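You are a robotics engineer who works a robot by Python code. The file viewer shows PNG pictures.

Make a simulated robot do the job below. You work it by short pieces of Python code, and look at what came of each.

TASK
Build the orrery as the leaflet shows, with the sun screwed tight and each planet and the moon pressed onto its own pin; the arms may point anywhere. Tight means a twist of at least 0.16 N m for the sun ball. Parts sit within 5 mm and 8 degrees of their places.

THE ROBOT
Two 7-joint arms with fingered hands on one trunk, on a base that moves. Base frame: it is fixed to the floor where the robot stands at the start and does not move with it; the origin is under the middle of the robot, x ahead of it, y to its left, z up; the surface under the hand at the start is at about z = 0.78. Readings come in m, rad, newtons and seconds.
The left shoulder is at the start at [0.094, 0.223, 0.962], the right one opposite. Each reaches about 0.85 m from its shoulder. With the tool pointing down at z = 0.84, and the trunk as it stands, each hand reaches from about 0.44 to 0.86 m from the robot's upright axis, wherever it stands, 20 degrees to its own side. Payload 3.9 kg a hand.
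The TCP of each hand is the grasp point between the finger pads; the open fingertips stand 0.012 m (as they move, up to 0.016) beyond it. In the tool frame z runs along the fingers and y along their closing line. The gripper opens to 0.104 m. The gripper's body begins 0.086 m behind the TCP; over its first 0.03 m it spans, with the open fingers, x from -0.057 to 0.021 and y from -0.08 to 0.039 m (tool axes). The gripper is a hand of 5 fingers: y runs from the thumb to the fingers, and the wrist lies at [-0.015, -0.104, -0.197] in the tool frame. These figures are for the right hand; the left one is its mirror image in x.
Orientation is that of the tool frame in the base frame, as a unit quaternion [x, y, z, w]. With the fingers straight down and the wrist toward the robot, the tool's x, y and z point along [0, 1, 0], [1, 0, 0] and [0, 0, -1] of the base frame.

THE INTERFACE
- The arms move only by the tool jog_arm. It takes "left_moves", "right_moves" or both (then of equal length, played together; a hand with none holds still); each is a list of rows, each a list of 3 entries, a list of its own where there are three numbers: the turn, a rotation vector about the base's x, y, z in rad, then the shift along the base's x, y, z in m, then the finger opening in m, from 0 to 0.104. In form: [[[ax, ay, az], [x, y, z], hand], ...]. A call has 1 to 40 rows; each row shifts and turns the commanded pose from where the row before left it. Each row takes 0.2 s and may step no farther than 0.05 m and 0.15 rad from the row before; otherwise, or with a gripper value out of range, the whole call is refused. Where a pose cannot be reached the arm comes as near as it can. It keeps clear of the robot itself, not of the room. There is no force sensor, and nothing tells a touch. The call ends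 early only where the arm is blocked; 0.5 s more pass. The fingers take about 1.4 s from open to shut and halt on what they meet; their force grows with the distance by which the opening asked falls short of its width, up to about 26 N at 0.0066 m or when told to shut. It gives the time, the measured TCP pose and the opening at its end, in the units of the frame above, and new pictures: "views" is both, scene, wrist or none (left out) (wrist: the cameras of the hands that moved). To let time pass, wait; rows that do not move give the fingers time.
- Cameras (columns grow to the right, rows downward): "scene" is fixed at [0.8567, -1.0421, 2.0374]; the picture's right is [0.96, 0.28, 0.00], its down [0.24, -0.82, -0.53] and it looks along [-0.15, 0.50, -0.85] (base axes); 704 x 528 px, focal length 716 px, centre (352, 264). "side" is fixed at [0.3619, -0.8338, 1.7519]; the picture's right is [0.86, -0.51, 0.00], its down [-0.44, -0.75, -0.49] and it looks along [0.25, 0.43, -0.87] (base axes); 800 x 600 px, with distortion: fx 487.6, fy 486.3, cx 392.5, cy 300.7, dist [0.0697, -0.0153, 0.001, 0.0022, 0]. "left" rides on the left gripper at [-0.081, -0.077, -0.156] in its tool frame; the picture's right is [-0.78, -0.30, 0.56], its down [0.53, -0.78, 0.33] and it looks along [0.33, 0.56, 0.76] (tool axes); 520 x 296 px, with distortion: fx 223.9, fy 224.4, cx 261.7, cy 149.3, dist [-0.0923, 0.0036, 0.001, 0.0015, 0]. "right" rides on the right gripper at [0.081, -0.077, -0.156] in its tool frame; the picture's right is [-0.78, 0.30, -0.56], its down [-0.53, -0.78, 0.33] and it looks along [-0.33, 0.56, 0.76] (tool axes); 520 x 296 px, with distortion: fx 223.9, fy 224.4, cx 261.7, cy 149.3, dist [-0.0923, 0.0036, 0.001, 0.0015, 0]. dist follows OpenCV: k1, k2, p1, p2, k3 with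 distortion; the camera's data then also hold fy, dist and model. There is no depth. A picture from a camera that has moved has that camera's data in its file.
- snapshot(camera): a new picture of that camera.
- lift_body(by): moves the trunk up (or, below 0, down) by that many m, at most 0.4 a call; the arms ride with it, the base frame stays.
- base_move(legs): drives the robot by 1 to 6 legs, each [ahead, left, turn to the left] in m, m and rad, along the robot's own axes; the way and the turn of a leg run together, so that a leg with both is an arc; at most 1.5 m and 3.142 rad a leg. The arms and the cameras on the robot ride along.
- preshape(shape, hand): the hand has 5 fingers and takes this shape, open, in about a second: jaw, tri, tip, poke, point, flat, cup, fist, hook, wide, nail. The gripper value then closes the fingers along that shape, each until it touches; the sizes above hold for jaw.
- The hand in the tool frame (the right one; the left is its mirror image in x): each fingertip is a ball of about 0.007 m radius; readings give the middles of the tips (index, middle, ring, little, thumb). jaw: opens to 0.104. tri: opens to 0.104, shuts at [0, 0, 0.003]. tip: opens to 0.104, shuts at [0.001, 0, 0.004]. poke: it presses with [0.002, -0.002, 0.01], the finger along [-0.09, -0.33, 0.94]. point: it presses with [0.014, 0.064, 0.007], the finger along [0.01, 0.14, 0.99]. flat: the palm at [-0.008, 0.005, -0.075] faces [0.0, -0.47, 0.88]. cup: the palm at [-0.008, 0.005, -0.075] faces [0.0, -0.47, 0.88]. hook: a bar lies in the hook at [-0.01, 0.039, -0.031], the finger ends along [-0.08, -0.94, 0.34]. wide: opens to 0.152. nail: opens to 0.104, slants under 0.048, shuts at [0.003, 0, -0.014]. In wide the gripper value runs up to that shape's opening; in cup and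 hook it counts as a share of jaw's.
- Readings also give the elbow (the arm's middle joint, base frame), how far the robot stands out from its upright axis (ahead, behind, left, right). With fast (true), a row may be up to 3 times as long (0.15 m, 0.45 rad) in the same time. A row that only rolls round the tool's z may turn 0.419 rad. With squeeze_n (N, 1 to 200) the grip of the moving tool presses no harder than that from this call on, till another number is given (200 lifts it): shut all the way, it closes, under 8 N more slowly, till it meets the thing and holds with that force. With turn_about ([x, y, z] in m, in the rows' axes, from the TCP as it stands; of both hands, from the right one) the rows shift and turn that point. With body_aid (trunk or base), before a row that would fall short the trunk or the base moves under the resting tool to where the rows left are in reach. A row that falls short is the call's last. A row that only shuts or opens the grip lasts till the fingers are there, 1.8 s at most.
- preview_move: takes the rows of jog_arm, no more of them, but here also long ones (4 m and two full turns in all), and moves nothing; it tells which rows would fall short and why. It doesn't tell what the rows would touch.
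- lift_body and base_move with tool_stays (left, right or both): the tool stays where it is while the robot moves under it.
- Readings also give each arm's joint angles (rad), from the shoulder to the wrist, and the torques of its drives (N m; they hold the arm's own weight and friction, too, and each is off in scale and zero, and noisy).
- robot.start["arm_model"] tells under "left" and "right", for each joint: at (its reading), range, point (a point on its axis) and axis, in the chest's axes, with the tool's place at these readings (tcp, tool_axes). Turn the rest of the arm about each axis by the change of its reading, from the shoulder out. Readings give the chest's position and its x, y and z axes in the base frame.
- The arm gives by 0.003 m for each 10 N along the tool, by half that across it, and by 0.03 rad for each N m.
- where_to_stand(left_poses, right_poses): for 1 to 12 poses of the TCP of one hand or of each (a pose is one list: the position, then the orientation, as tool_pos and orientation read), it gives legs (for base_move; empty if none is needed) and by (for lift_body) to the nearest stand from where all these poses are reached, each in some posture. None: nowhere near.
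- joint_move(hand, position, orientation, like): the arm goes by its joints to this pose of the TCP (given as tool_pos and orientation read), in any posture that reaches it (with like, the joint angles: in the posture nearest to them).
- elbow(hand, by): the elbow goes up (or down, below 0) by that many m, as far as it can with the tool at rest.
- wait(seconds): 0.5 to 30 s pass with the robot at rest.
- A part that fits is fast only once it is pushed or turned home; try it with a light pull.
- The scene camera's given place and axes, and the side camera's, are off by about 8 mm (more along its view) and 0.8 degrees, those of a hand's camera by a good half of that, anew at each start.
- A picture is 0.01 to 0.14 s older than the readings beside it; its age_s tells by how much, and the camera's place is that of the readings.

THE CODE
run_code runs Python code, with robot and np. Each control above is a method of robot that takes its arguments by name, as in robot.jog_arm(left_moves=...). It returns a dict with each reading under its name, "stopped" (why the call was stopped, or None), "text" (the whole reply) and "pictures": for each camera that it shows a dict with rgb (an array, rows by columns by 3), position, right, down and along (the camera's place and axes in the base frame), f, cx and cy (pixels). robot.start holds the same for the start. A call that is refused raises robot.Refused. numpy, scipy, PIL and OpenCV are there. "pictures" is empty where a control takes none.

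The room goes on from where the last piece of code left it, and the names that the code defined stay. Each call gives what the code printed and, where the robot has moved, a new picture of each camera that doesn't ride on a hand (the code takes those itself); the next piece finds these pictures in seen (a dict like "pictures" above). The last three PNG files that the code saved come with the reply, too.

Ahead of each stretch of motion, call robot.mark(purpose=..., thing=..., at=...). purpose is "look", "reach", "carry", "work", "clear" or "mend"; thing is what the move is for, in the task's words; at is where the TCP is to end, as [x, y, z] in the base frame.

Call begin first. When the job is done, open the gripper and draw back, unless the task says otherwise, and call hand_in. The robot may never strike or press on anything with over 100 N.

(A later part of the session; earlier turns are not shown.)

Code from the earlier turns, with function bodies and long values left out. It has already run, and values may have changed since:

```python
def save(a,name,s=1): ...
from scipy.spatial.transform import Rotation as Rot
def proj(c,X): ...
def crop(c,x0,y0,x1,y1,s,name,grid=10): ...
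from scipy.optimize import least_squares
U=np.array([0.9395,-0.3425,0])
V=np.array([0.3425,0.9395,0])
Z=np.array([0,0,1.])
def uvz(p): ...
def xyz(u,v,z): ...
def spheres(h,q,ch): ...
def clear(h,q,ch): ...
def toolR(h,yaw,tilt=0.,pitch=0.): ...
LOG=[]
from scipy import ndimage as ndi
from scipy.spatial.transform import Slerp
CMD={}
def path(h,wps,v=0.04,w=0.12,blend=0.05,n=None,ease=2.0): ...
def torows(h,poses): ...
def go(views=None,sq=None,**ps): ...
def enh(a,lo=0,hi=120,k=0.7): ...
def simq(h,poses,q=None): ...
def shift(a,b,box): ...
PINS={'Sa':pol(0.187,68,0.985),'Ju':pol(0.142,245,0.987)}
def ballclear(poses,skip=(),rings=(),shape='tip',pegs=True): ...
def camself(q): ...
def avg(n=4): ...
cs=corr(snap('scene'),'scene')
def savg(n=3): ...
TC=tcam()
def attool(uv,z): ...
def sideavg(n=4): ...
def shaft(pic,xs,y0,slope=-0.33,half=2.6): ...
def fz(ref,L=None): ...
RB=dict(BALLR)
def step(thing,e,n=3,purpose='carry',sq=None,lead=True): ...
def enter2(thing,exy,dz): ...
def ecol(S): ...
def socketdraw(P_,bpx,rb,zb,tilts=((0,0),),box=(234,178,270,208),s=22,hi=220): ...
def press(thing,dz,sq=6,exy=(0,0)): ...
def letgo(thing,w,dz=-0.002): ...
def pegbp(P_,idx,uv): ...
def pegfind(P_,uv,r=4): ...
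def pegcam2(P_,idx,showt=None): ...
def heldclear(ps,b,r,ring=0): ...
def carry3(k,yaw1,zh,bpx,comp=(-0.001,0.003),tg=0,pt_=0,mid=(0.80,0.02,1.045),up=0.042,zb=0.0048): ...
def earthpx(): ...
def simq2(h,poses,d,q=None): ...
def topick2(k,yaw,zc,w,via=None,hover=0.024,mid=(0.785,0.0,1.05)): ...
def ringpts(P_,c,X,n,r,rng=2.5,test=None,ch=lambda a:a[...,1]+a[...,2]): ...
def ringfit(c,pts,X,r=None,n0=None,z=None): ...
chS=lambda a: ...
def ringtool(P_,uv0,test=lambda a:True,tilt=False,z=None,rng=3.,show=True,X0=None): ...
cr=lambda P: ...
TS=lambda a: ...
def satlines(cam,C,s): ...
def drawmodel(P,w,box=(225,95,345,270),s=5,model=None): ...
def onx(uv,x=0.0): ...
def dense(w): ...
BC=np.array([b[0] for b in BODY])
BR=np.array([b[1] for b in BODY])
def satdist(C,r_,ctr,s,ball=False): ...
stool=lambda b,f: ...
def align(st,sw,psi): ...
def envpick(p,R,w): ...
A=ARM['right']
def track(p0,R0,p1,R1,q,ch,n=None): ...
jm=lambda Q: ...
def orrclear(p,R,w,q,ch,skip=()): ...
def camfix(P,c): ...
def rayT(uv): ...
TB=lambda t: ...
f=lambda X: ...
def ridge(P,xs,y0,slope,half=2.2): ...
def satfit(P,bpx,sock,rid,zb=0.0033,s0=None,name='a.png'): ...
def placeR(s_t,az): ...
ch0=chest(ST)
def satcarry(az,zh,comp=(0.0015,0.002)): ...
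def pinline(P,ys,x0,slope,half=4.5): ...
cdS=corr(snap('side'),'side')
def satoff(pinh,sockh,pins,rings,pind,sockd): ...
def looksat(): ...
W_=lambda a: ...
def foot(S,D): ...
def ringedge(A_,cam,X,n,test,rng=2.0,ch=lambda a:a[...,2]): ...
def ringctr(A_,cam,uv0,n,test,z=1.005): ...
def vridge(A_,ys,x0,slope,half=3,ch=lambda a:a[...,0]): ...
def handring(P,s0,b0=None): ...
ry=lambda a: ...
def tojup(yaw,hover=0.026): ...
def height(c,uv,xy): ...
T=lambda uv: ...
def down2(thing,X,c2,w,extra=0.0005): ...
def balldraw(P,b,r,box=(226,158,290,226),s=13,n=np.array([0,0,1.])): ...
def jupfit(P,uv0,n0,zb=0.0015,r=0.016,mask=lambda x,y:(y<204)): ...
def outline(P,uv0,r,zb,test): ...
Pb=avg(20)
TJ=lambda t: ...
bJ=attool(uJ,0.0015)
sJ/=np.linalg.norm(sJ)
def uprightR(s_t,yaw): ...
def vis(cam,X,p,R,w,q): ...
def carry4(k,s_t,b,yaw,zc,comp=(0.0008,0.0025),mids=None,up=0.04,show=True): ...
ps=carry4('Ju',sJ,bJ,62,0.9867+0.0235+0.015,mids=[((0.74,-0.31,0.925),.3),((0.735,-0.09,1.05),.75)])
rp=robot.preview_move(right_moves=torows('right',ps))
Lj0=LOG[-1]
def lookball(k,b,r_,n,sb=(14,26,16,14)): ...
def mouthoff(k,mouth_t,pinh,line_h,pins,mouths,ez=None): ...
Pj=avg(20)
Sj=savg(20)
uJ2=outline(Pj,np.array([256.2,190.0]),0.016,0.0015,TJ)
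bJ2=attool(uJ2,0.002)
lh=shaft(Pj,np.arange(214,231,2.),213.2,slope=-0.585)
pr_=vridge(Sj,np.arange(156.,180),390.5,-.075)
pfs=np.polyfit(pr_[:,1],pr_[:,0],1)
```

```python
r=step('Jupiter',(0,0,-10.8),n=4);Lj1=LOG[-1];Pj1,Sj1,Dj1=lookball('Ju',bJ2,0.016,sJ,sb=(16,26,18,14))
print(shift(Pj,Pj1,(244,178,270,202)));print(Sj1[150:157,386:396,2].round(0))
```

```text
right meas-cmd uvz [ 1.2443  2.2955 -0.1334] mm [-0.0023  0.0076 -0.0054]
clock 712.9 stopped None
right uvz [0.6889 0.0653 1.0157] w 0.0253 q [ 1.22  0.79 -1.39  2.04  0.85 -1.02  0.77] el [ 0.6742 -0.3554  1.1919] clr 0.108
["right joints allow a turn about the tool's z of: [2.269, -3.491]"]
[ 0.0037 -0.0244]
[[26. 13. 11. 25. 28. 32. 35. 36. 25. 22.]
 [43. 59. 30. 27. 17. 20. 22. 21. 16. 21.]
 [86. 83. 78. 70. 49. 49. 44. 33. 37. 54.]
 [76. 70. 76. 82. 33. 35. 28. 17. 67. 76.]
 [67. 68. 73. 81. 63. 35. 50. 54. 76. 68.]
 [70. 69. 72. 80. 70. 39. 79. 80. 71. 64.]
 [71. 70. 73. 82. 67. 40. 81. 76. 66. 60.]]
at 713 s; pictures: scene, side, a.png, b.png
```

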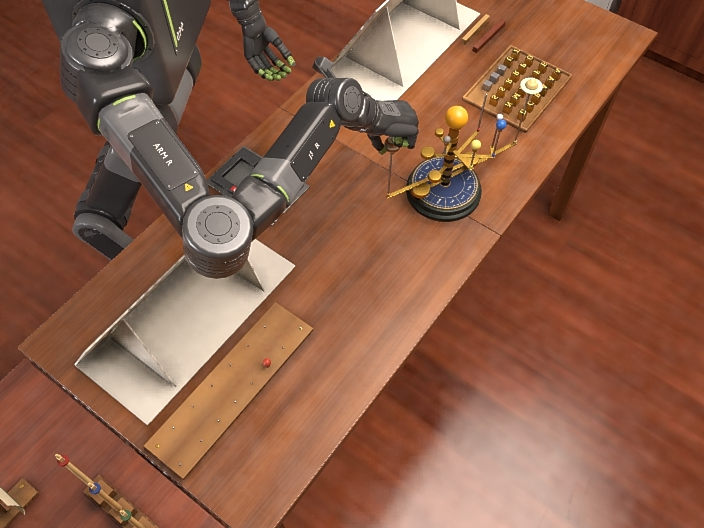

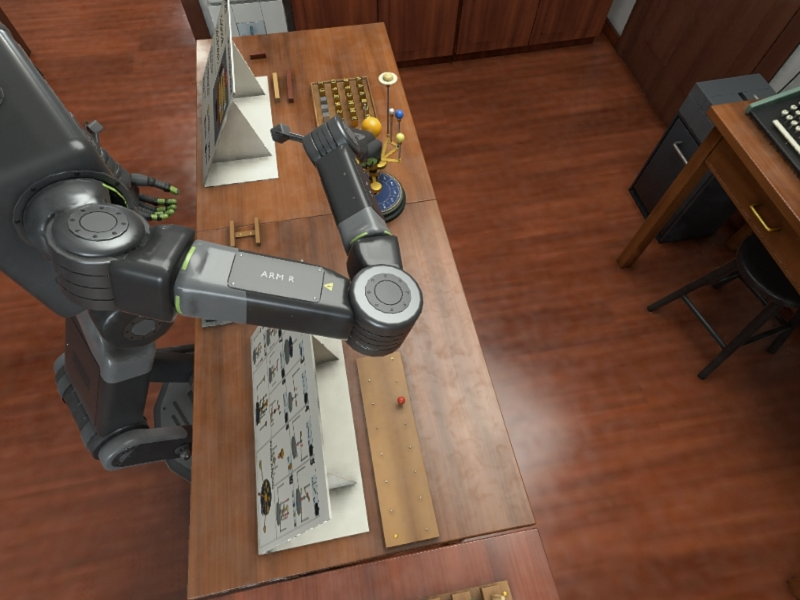

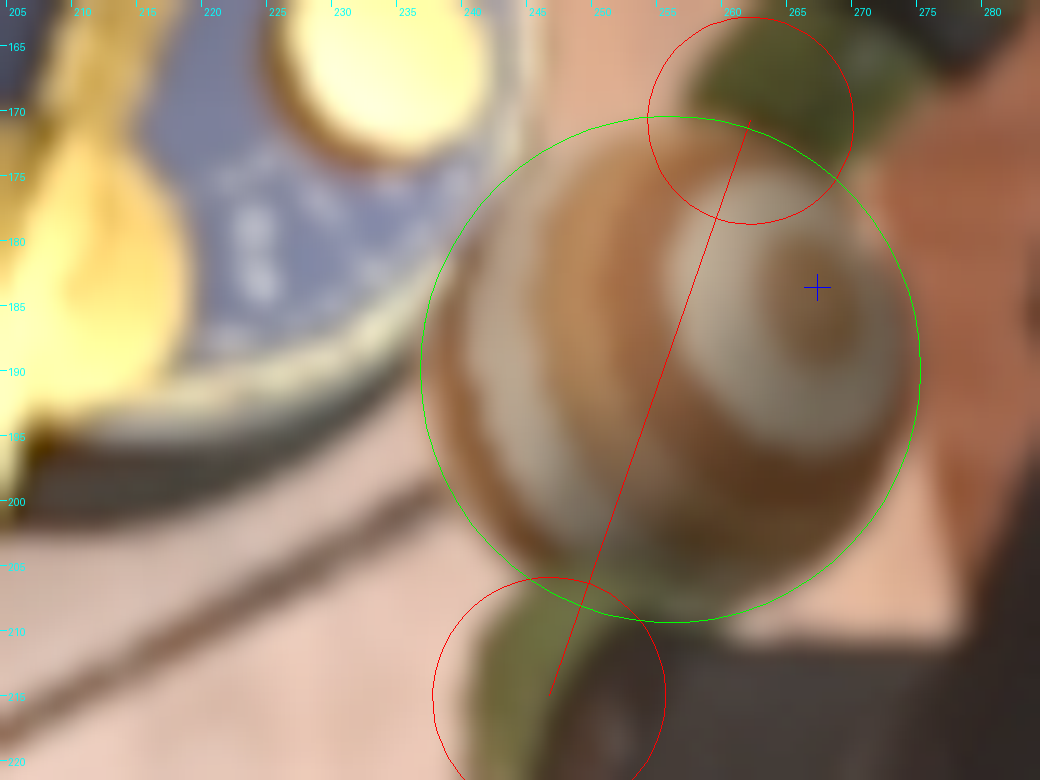

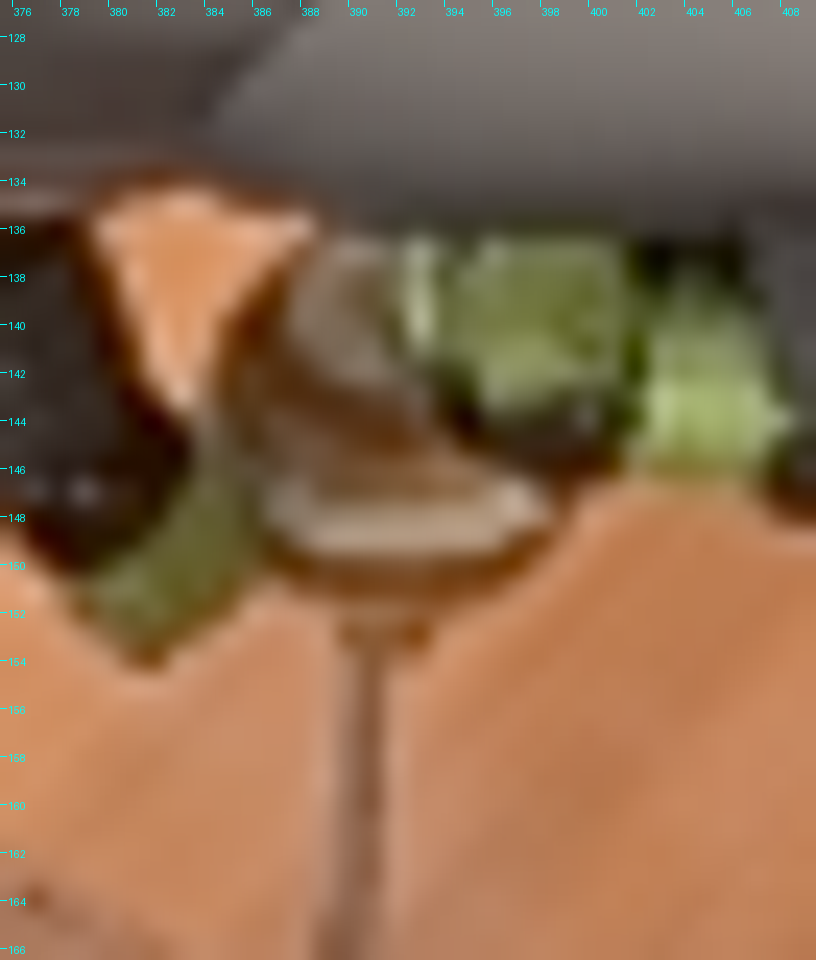

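```python
lh=shaft(Pj1,np.arange(218,235,2.),210.3,slope=-0.55);print(lh.round(1)[::2])
sh_=shift(W_(Sj),W_(np.roll(Sj1,-4,0)),(378,132,402,150))+[0,4];print('ball shift',sh_)
e=mouthoff('Ju',bJ2+sJ*0.0235,None,lh,np.array([391.05,153.0]),np.array([391.5,148.5])+sh_,ez=0.0022)
s45=np.array([-0.02,-0.07,1.]);e=mouthoff('Ju',bJ2+s45*0.0235,None,lh,np.array([391.05,153.0]),np.array([391.5,148.5])+sh_,ez=0.0022)
```

```text
[[218.  210.6]
 [222.  208.5]
 [226.  206.3]
 [230.  203.9]
 [234.  201.6]]
ball shift [-0.049   4.1575]
e uvz [0.6 0.4 1.7] res [-0.2 -0.2 -0.2 -0.1 -0.2 -0.1  0.   0.   0.2  0.  -0.6 -0.5] sd [0.3 0.3 0.8]
e uvz [0.3 0.8 1.5] res [-0.2 -0.2 -0.2 -0.1 -0.2 -0.1 -0.  -0.   0.1  0.1 -0.8 -0.7] sd [0.3 0.3 0.8]
at 713 s; pictures: none, as the robot has not moved
```

```python
r=enter2('Jupiter',(-0.4,-0.6),9.2);Lj2=LOG[-1];print(fz([Lj0,Lj1]));Pj2,Sj2,Dj2=lookball('Ju',bJ2,0.016,sJ,sb=(16,26,18,14))
print('in grip',shift(Pj,Pj2,(244,178,270,202)))
def jfoot(S): print('Ju foot',shift(W_(Sj1),W_(S),(383,190,396,202)),'pin',shift(W_(Sj1),W_(S),(385,160,396,172)),'ball',shift(W_(Sj1),W_(np.roll(S,-4,0)),(386,143,400,153))+[0,4])
jfoot(Sj2)
```

```text
right meas-cmd uvz [-0.2171  1.5783 -1.4334] mm [-0.0003  0.0075 -0.0053]
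clock 714.4 stopped None
right uvz [0.687  0.064  1.0052] w 0.0271 q [ 1.2   0.79 -1.4   2.04  0.83 -1.01  0.78] el [ 0.6708 -0.3569  1.1879] clr 0.104
["right joints allow a turn about the tool's z of: [2.269, -3.491]"]
[-0.7 -1.1  1.3]
in grip [ 0.316  -1.2469]
Ju foot [ 0.1364 -0.214 ] pin [-0.1665 -0.1819] ball [-0.8953  2.8066]
at 714 s; pictures: scene, side, a.png, b.png
```

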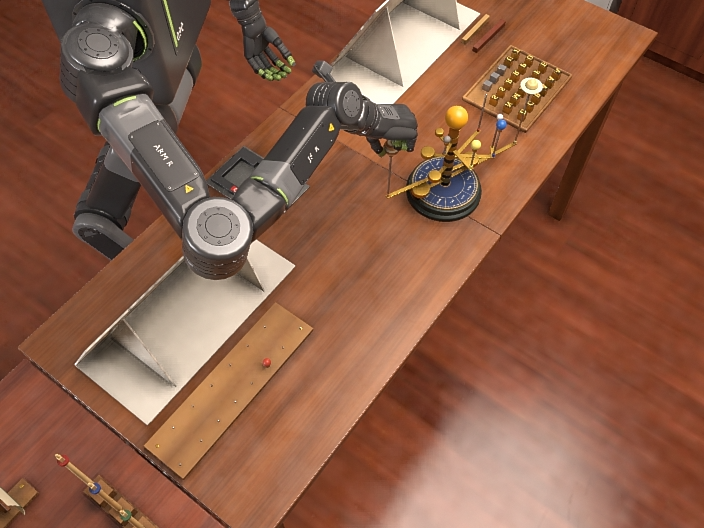

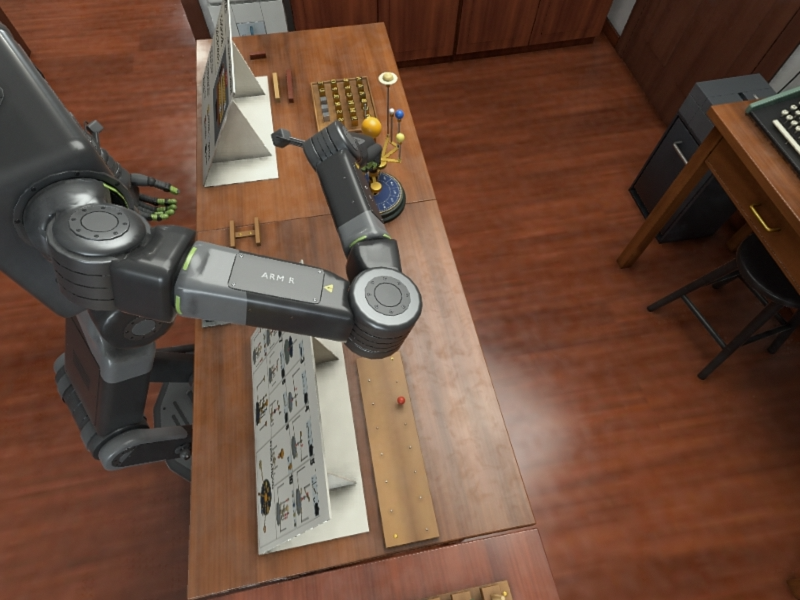

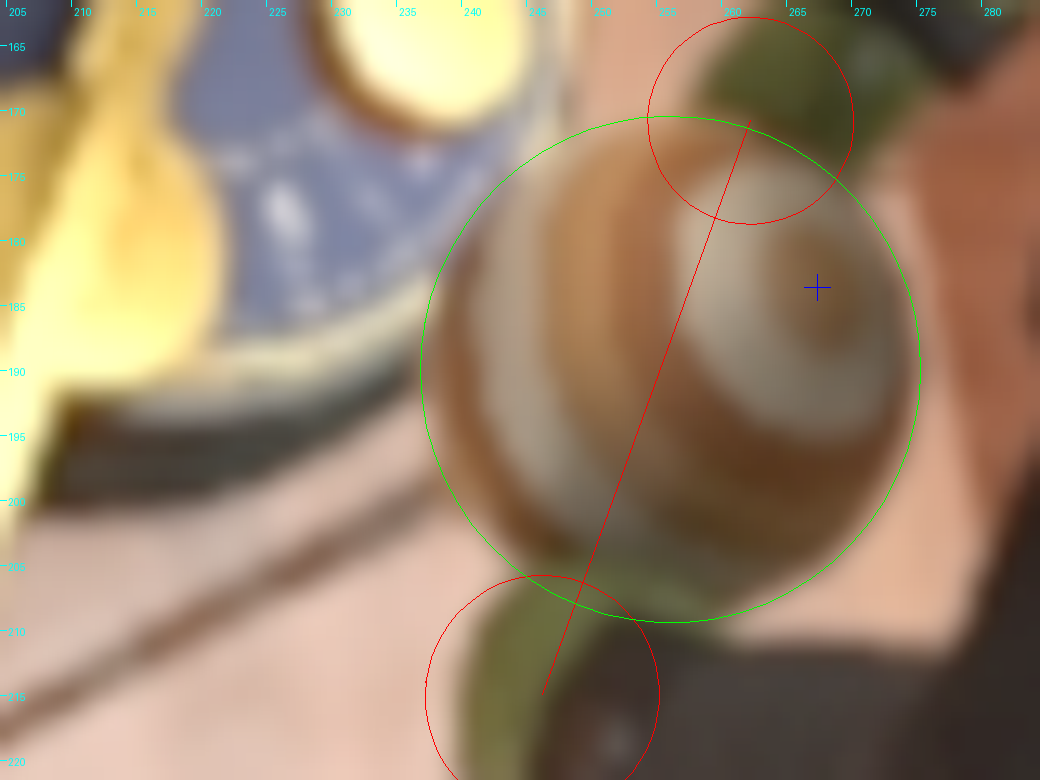

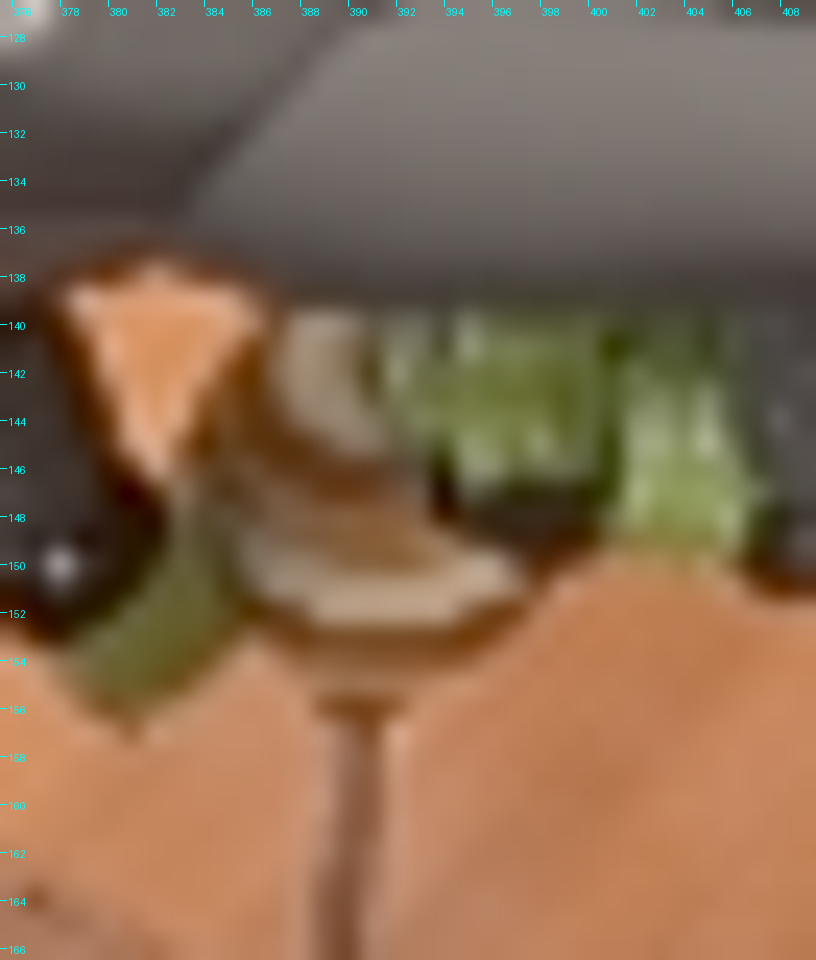

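```python
r=press('Jupiter',6.5,sq=6,exy=(-0.2,-0.5));Lj3=LOG[-1];print(fz([Lj0,Lj1]));Pj3,Sj3,Dj3=lookball('Ju',bJ2,0.016,sJ,sb=(16,26,18,14))
print('in grip',shift(Pj,Pj3,(244,178,270,202)));print('Ju foot',shift(W_(Sj1),W_(Sj3),(383,190,396,202)),'ball',shift(W_(Sj2),W_(np.roll(Sj3,-2,0)),(385,146,398,156))+[0,2],'base',shift(W_(Sj1),W_(Sj3),(425,200,480,222)))
```

```text
right meas-cmd uvz [0.393  2.1213 0.7666] mm [-0.0023  0.0075 -0.0035]
clock 715.4 stopped None
right uvz [0.6874 0.064  1.0009] w 0.0266 q [ 1.18  0.79 -1.4   2.04  0.81 -1.    0.78] el [ 0.6735 -0.3532  1.1847] clr 0.101
["right joints allow a turn about the tool's z of: [2.269, -3.491]"]
[-0.9 -2.   4. ]
in grip [ 1.5564 -1.6937]
Ju foot [0.6378 0.0637] ball [-0.6986  1.8459] base [-0.0006 -0.0016]
at 715 s; pictures: scene, side, a.png, b.png
```

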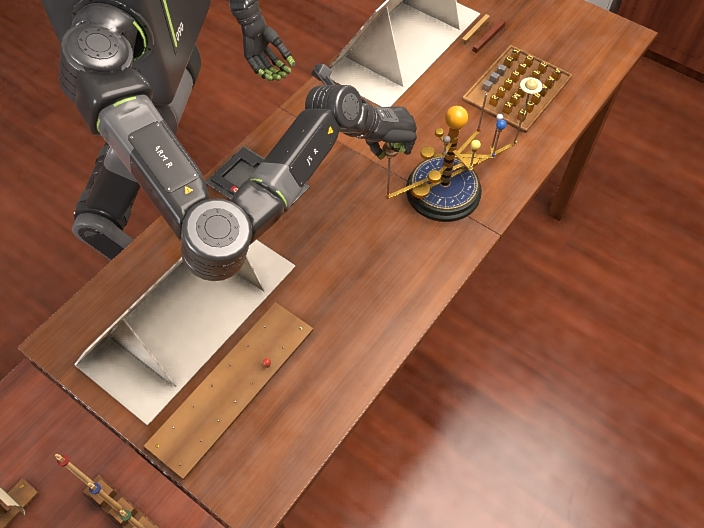

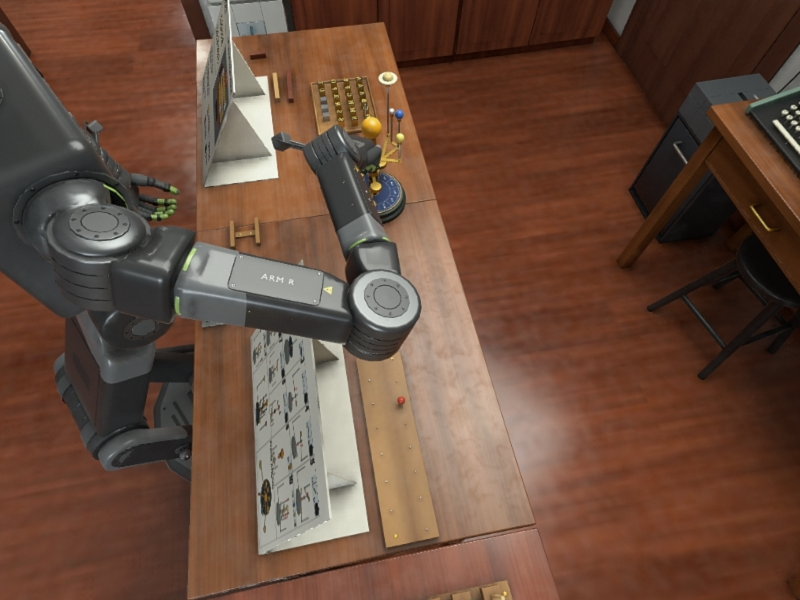

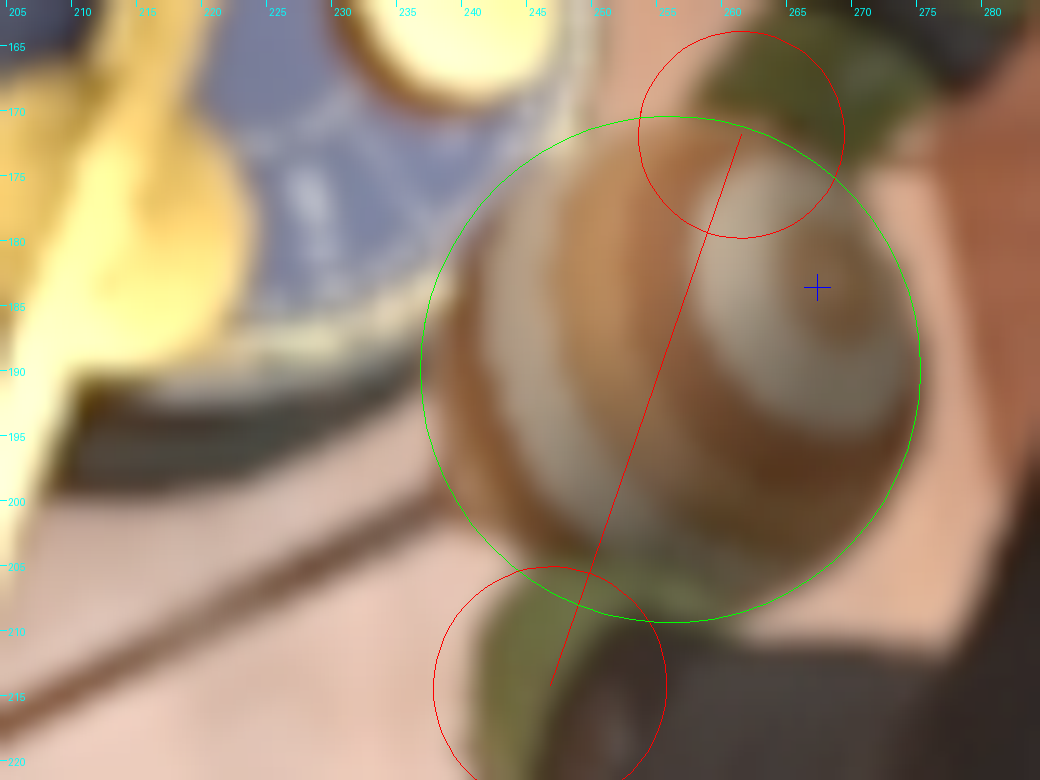

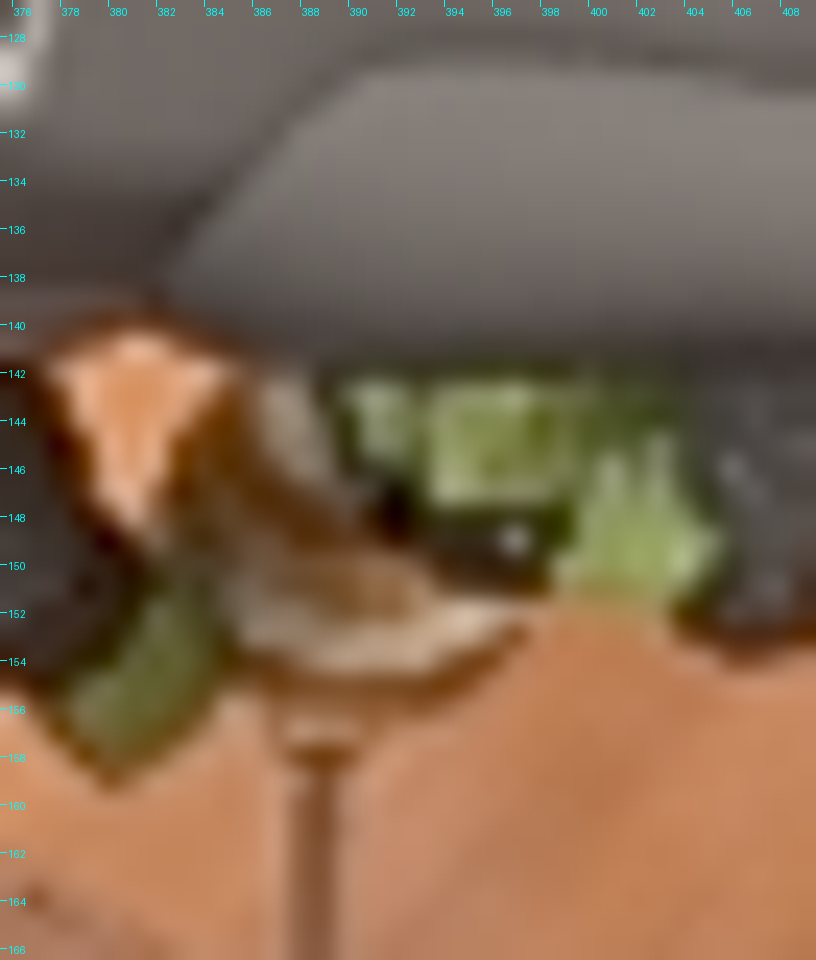

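```python
save(np.hstack([np.array(crop(enh(X,20,235),374,136,414,206,12,None,grid=5)) for X in (Sj1,Sj2,Sj3)]),'a.png')
save(np.vstack([np.array(crop(enh(P['rgb'].astype(float),0,240),175,175,275,245,7,None,grid=10)) for P in (Pj1,Pj3)]),'b.png')
print(jupfit(Pj3,outline(Pj3,np.array([257.3,189.3]),0.016,0.0015,TJ),(0,-.1)),sJ)
```

```text
outline [256.69 189.87] -0.08 40
tilt deg [ 0.9 -9.8] duv [ 0.01 -0.01] 0.62
[ 0.016  -0.1692  0.9855] [-0.0199 -0.1015  0.9946]
at 715 s; pictures: a.png, b.png
```

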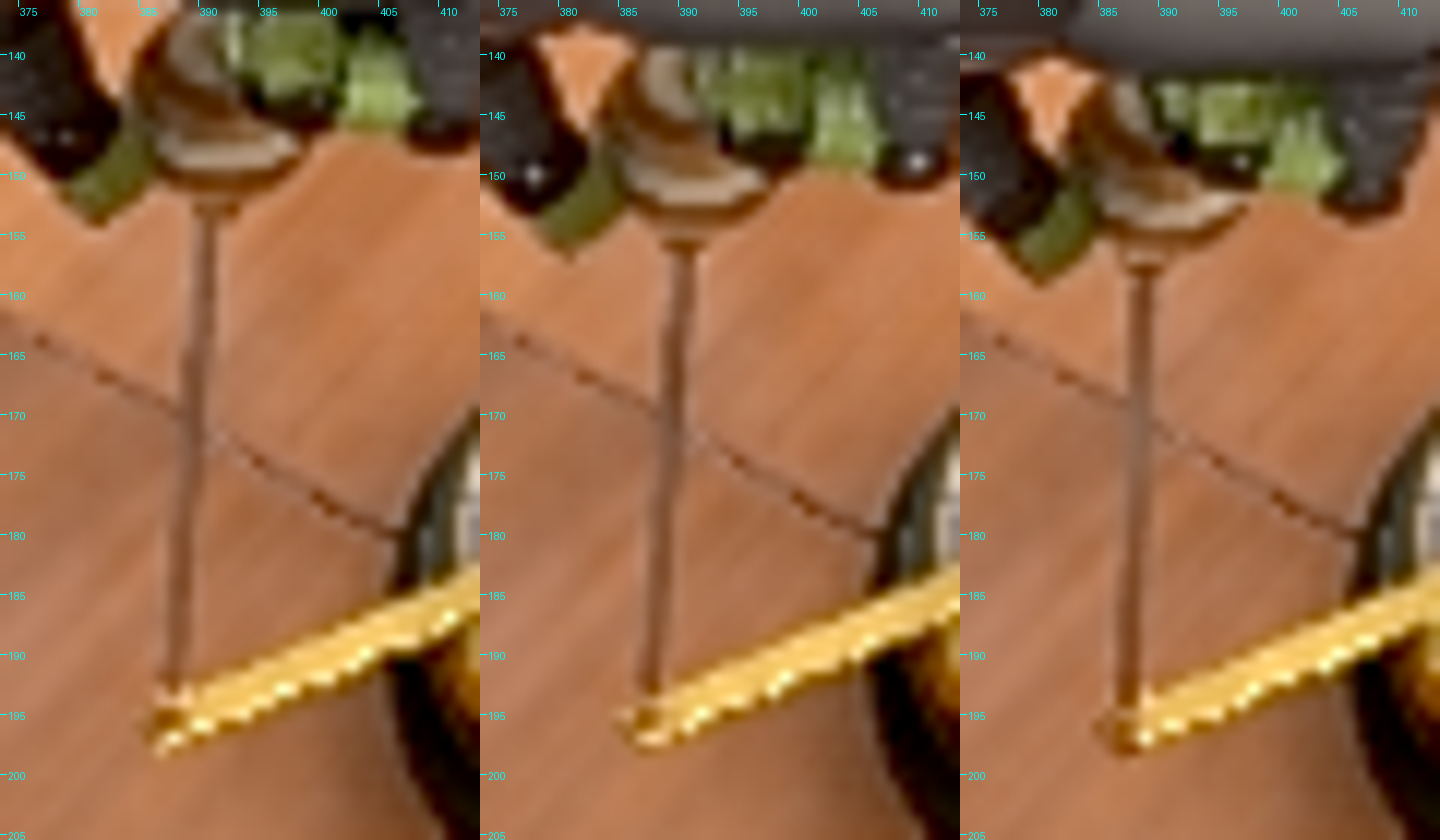

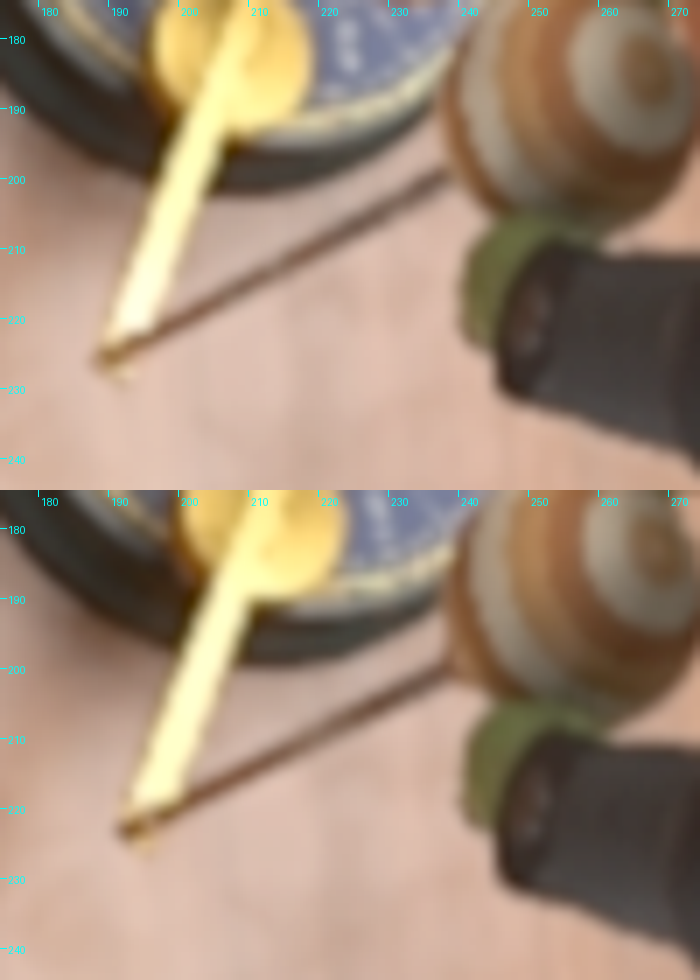

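```python
r=step('Jupiter (press home)',(-1.2,-2.6,0),n=3,purpose='work',sq=6,lead=False);Lj4=LOG[-1];print(fz([Lj0,Lj1]));Pj4=avg(14);Sj4=savg(16)
save(np.hstack([np.array(crop(enh(X,20,235),374,136,414,206,12,None,grid=5)) for X in (Sj1,Sj3,Sj4)]),'a.png')
print(jupfit(Pj4,outline(Pj4,np.array([256.7,189.8]),0.016,0.0015,TJ),(0,-.1)))
Xp=np.r_[PINS['Ju'][:2],0.9867];print([(proj(cs,Xp+d*0.001)-proj(cs,Xp)).round(3) for d in (U,V,Z)])
```

```text
right meas-cmd uvz [ 0.7571  2.9264 -0.3334] mm [ 0.0015  0.0053 -0.0054]
clock 716.2 stopped None
right uvz [0.6866 0.0622 0.9998] w 0.0264 q [ 1.18  0.8  -1.4   2.05  0.8  -1.    0.78] el [ 0.6683 -0.3576  1.1839] clr 0.101
["right joints allow a turn about the tool's z of: [2.269, -3.491]"]
[0.1 0.2 1.6]
outline [256.57 189.66] -0.08 41
tilt deg [ 0.5 -7.3] duv [0.07 0.03] 0.63
[ 0.0094 -0.1269  0.9919]
[array([[0.433, 0.246]]), array([[ 0.306, -0.327]]), array([[ 0.026, -0.346]])]
at 716 s; pictures: scene, side, a.png
```

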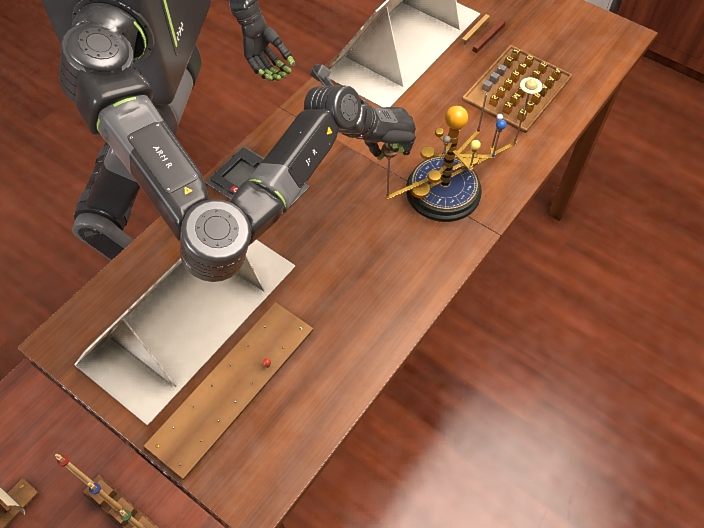

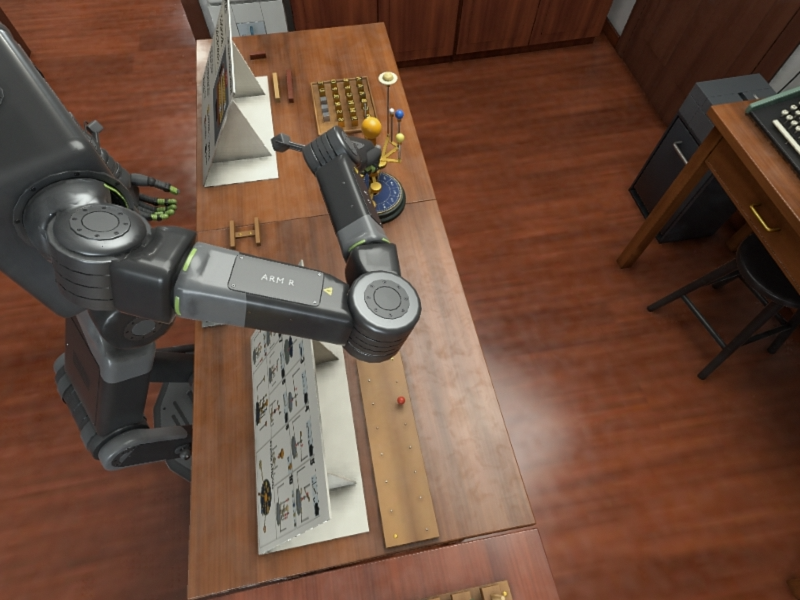

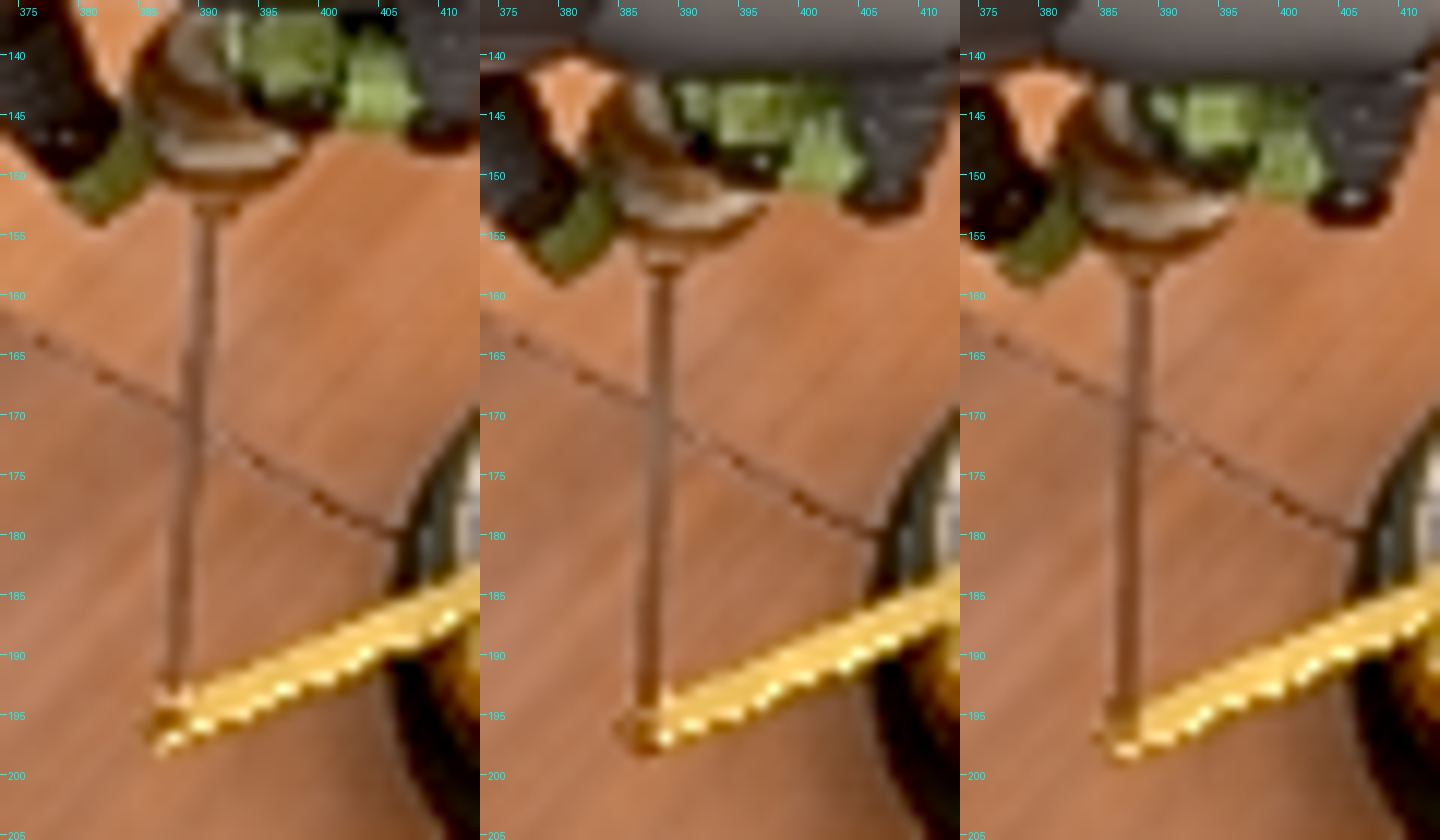

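```python
r=step('Jupiter (light pull)',(1.8,4.0,9.0),n=5,purpose='work',sq=6,lead=False);Lj5=LOG[-1];print(fz([Lj0,Lj1]));Pj5=avg(14);Sj5=savg(16)
save(np.hstack([np.array(crop(enh(X,20,235),374,136,414,206,12,None,grid=5)) for X in (Sj1,Sj4,Sj5)]),'a.png')
print('in grip',shift(Pj4,Pj5,(244,178,270,202)),'arm',shift(W_(Sj1),W_(Sj4),(390,186,402,199)),shift(W_(Sj1),W_(Sj5),(390,186,402,199)))
def armline(S):
    a=S[...,1];o_=[]
    for x in range(391,401):
        yy=194.3-0.47*(x-391)+np.linspace(-4.5,4.5,91);v=ndi.map_coordinates(a,[yy,np.full_like(yy,x)],order=1);w=np.clip(v-np.linspace(v[0],v[-1],91),0,None);o_.append((w*yy).sum()/w.sum())
    return np.mean(o_)
print([round(armline(S)-armline(Sj1),2) for S in (Sj2,Sj3,Sj4,Sj5)])
```

```text
right meas-cmd uvz [-0.9615  3.9587 -3.4334] mm [-0.0003  0.0075 -0.0053]
clock 717.5 stopped None
right uvz [0.6867 0.0673 1.0057] w 0.0258 q [ 1.2   0.79 -1.39  2.04  0.82 -1.01  0.78] el [ 0.6732 -0.3538  1.1887] clr 0.104
["right joints allow a turn about the tool's z of: [2.269, -3.491]"]
[ 0.2  1.  -1.5]
in grip [-0.4807 -0.4063] arm [-0.7805  0.9336] [-0.2829 -1.0624]
[-0.18, 0.35, 0.63, -1.11]
at 718 s; pictures: scene, side, a.png
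```

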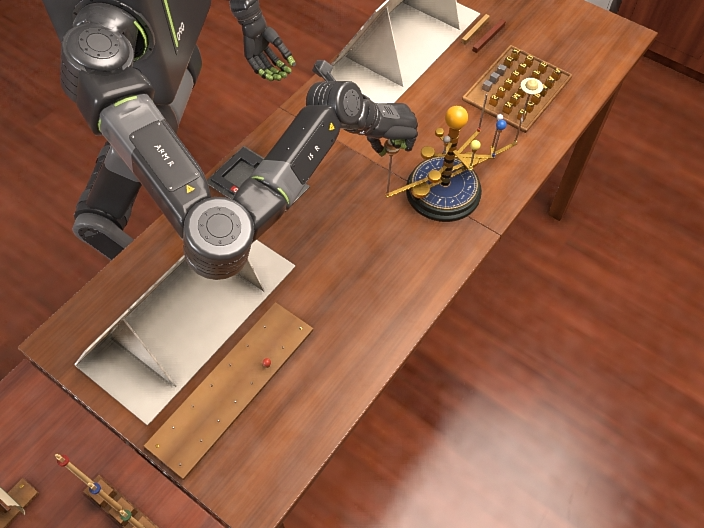

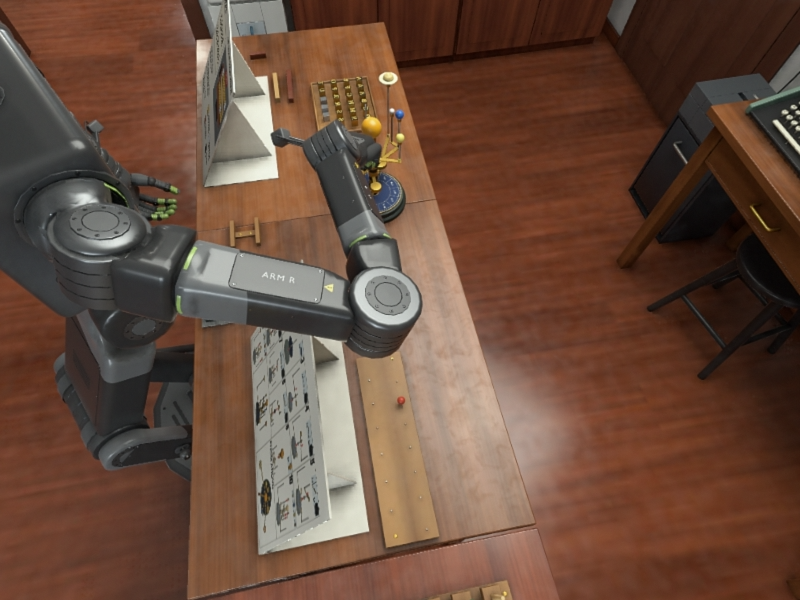

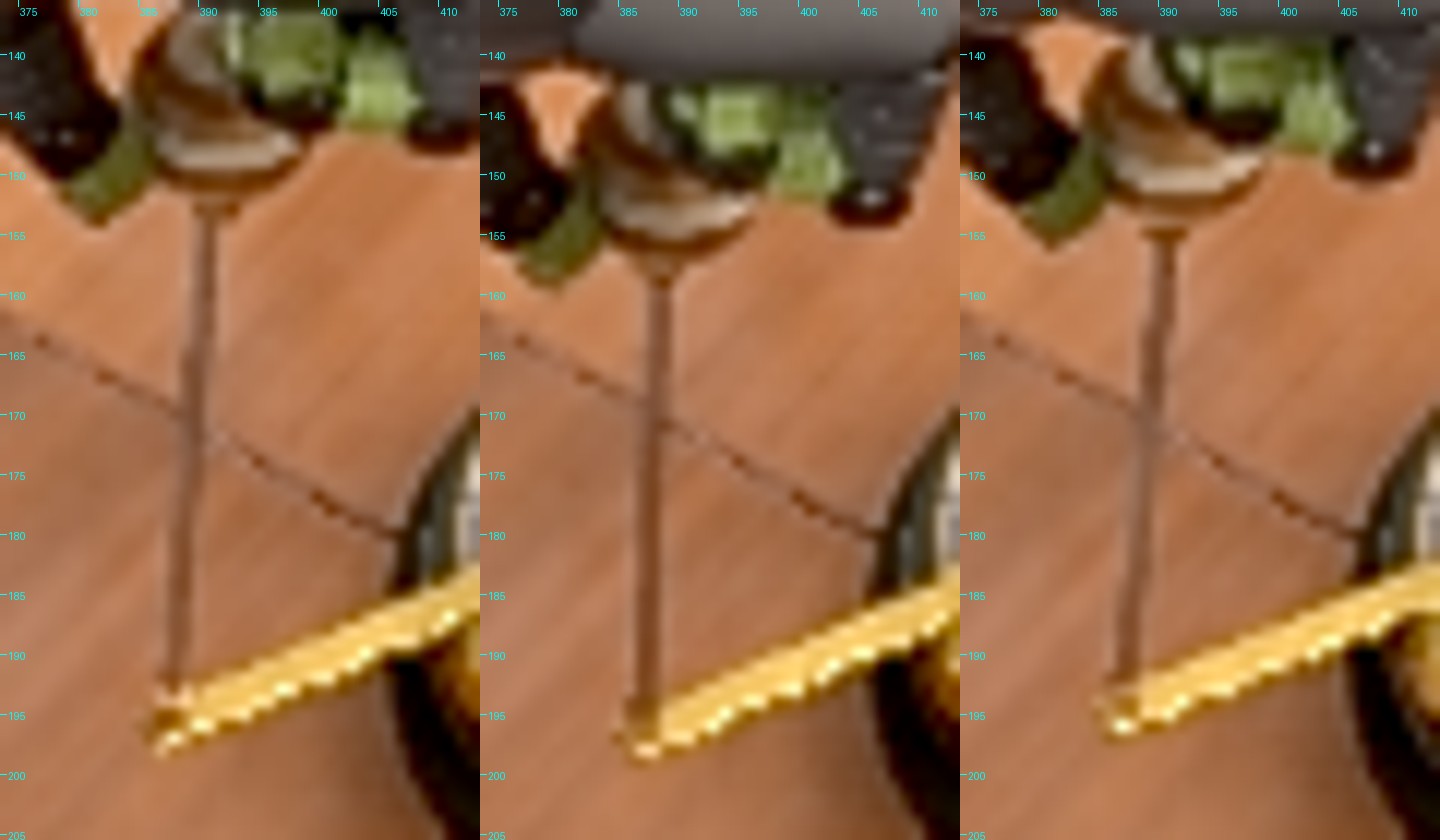

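```python
post=xyz(0.7463,0.1944,0);zf=0.855
rad=np.r_[(PINS['Ju']-post)[:2],0];rl=np.linalg.norm(rad);rad/=rl;tan=np.cross(Z,rad);hub=post+[0,0,zf]
def armpose(x):
    Rr=Rot.from_rotvec(Z*x[0]/rl).as_matrix()@Rot.from_rotvec(tan*x[1]/rl).as_matrix();return lambda X:hub+(np.atleast_2d(X)-hub)@Rr.T
pin3=np.array([np.r_[PINS['Ju'][:2],z] for z in np.linspace(zf,0.9867,30)]);arm3=np.array([hub+rad*rl*k for k in np.linspace(.6,1,20)])
ys=np.r_[np.arange(161.,167),np.arange(174.,191)]
def obs(S):
    pr=np.array([vridge(S,np.array([y]),389.6-0.07*(y-161),0,half=4)[0,0] for y in ys]);return pr,armline(S)
def model(x):
    T_=armpose(x);E=proj(cs,T_(pin3));A2=proj(cs,T_(arm3));return np.interp(ys,E[::-1,1],E[::-1,0]),np.interp(396,A2[::-1,0],A2[::-1,1]),E[-1]
def lowedge(S,x0):
    a=S[...,0]+S[...,1];o_=[]
    for dx in (-5,-4,4,5):
        yy=np.linspace(148,161,131);v=ndi.map_coordinates(a,[yy,np.full_like(yy,x0+dx)],order=1);bg=v[-10:].mean();i=np.where(v<bg*0.72)[0].max();o_.append(yy[i])
    return np.array(o_)
o0=obs(Sj1);m0=model([0,0])
for nm,S,x0 in (('hover',Sj1,392.3),('entered',Sj2,391.4),('pressed',Sj3,390.6),('shifted',Sj4,389.7),('pulled',Sj5,391.4)):
    o1=obs(S);f=lambda x:np.r_[(model(x)[0]-m0[0]-(o1[0]-o0[0]))/0.15,(model(x)[1]-m0[1]-(o1[1]-o0[1]))/0.06]
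    s_=least_squares(f,[0,0],x_scale=1e-3,loss='soft_l1');tp=model(s_.x)[2]-m0[2];le=lowedge(S,x0)
    if nm=='hover': le0=le.mean()
    print(nm,'tang, droop mm',(s_.x*1000).round(1),'res',s_.fun[-1].round(1),np.std(s_.fun[:-1]).round(1),'top px',tp.round(2),'ball low',le.round(1),'entry',round((le.mean()-le0-tp[1])/0.346-1.5,1))
```

```text
hover tang, droop mm [0. 0.] res 0.0 0.0 top px [0. 0.] ball low [151.  151.4 151.  150.3] entry -1.5
entered tang, droop mm [-0.5  0.2] res 0.2 1.0 top px [-0.21 -0.1 ] ball low [153.3 153.8 153.7 153. ] entry 6.1
pressed tang, droop mm [-1.3  3.4] res 0.1 1.4 top px [-1.88  1.36] ball low [155.5 155.9 155.6 154.7] entry 7.6
shifted tang, droop mm [-1.5  4.7] res -0.6 1.3 top px [-2.5   1.96] ball low [156.3 156.7 156.3 155.4] entry 8.0
pulled tang, droop mm [-2.1 -1.2] res -0.2 1.4 top px [ 0.   -1.38] ball low [152.6 152.8 152.8 152.3] entry 7.4
at 718 s; pictures: none, as the robot has not moved
```

```python
r=step('Jupiter (light pull)',(0.6,1.8,3.5),n=3,purpose='work',sq=6,lead=False);Lj6=LOG[-1];print(fz([Lj0,Lj1]));Pj6=avg(14);Sj6=savg(16)
def jstate(nm,S,x0):
    o1=obs(S);f=lambda x:np.r_[(model(x)[0]-m0[0]-(o1[0]-o0[0]))/0.15,(model(x)[1]-m0[1]-(o1[1]-o0[1]))/0.06]
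    s_=least_squares(f,[0,0],x_scale=1e-3,loss='soft_l1');tp=model(s_.x)[2]-m0[2];le=lowedge(S,x0)
    print(nm,'tang, droop mm',(s_.x*1000).round(1),'top px',tp.round(2),'ball low',le.round(1),'entry',round((le.mean()-le0-tp[1])/0.346-1.5,1))
jstate('pulled more',Sj6,392.2);print('in grip',shift(Pj4,Pj6,(244,178,270,202)))
save(np.hstack([np.array(crop(enh(X,20,235),374,136,414,206,12,None,grid=5)) for X in (Sj1,Sj5,Sj6)]),'a.png')
```

```text
right meas-cmd uvz [-0.2374  2.3222 -3.5334] mm [ 0.0018  0.0093 -0.0052]
clock 718.4 stopped None
right uvz [0.688  0.0674 1.0091] w 0.0258 q [ 1.2   0.78 -1.39  2.04  0.83 -1.02  0.77] el [ 0.671  -0.3505  1.1868] clr 0.105
["right joints allow a turn about the tool's z of: [2.269, -3.491]"]
[ 0.6  2.3 -3.4]
pulled more tang, droop mm [-1.3 -3.7] top px [ 1.35 -2.42] ball low [152.  151.5 152.1 151.8] entry 8.2
in grip [ 0.0046 -1.1572]
at 718 s; pictures: scene, side, a.png
```

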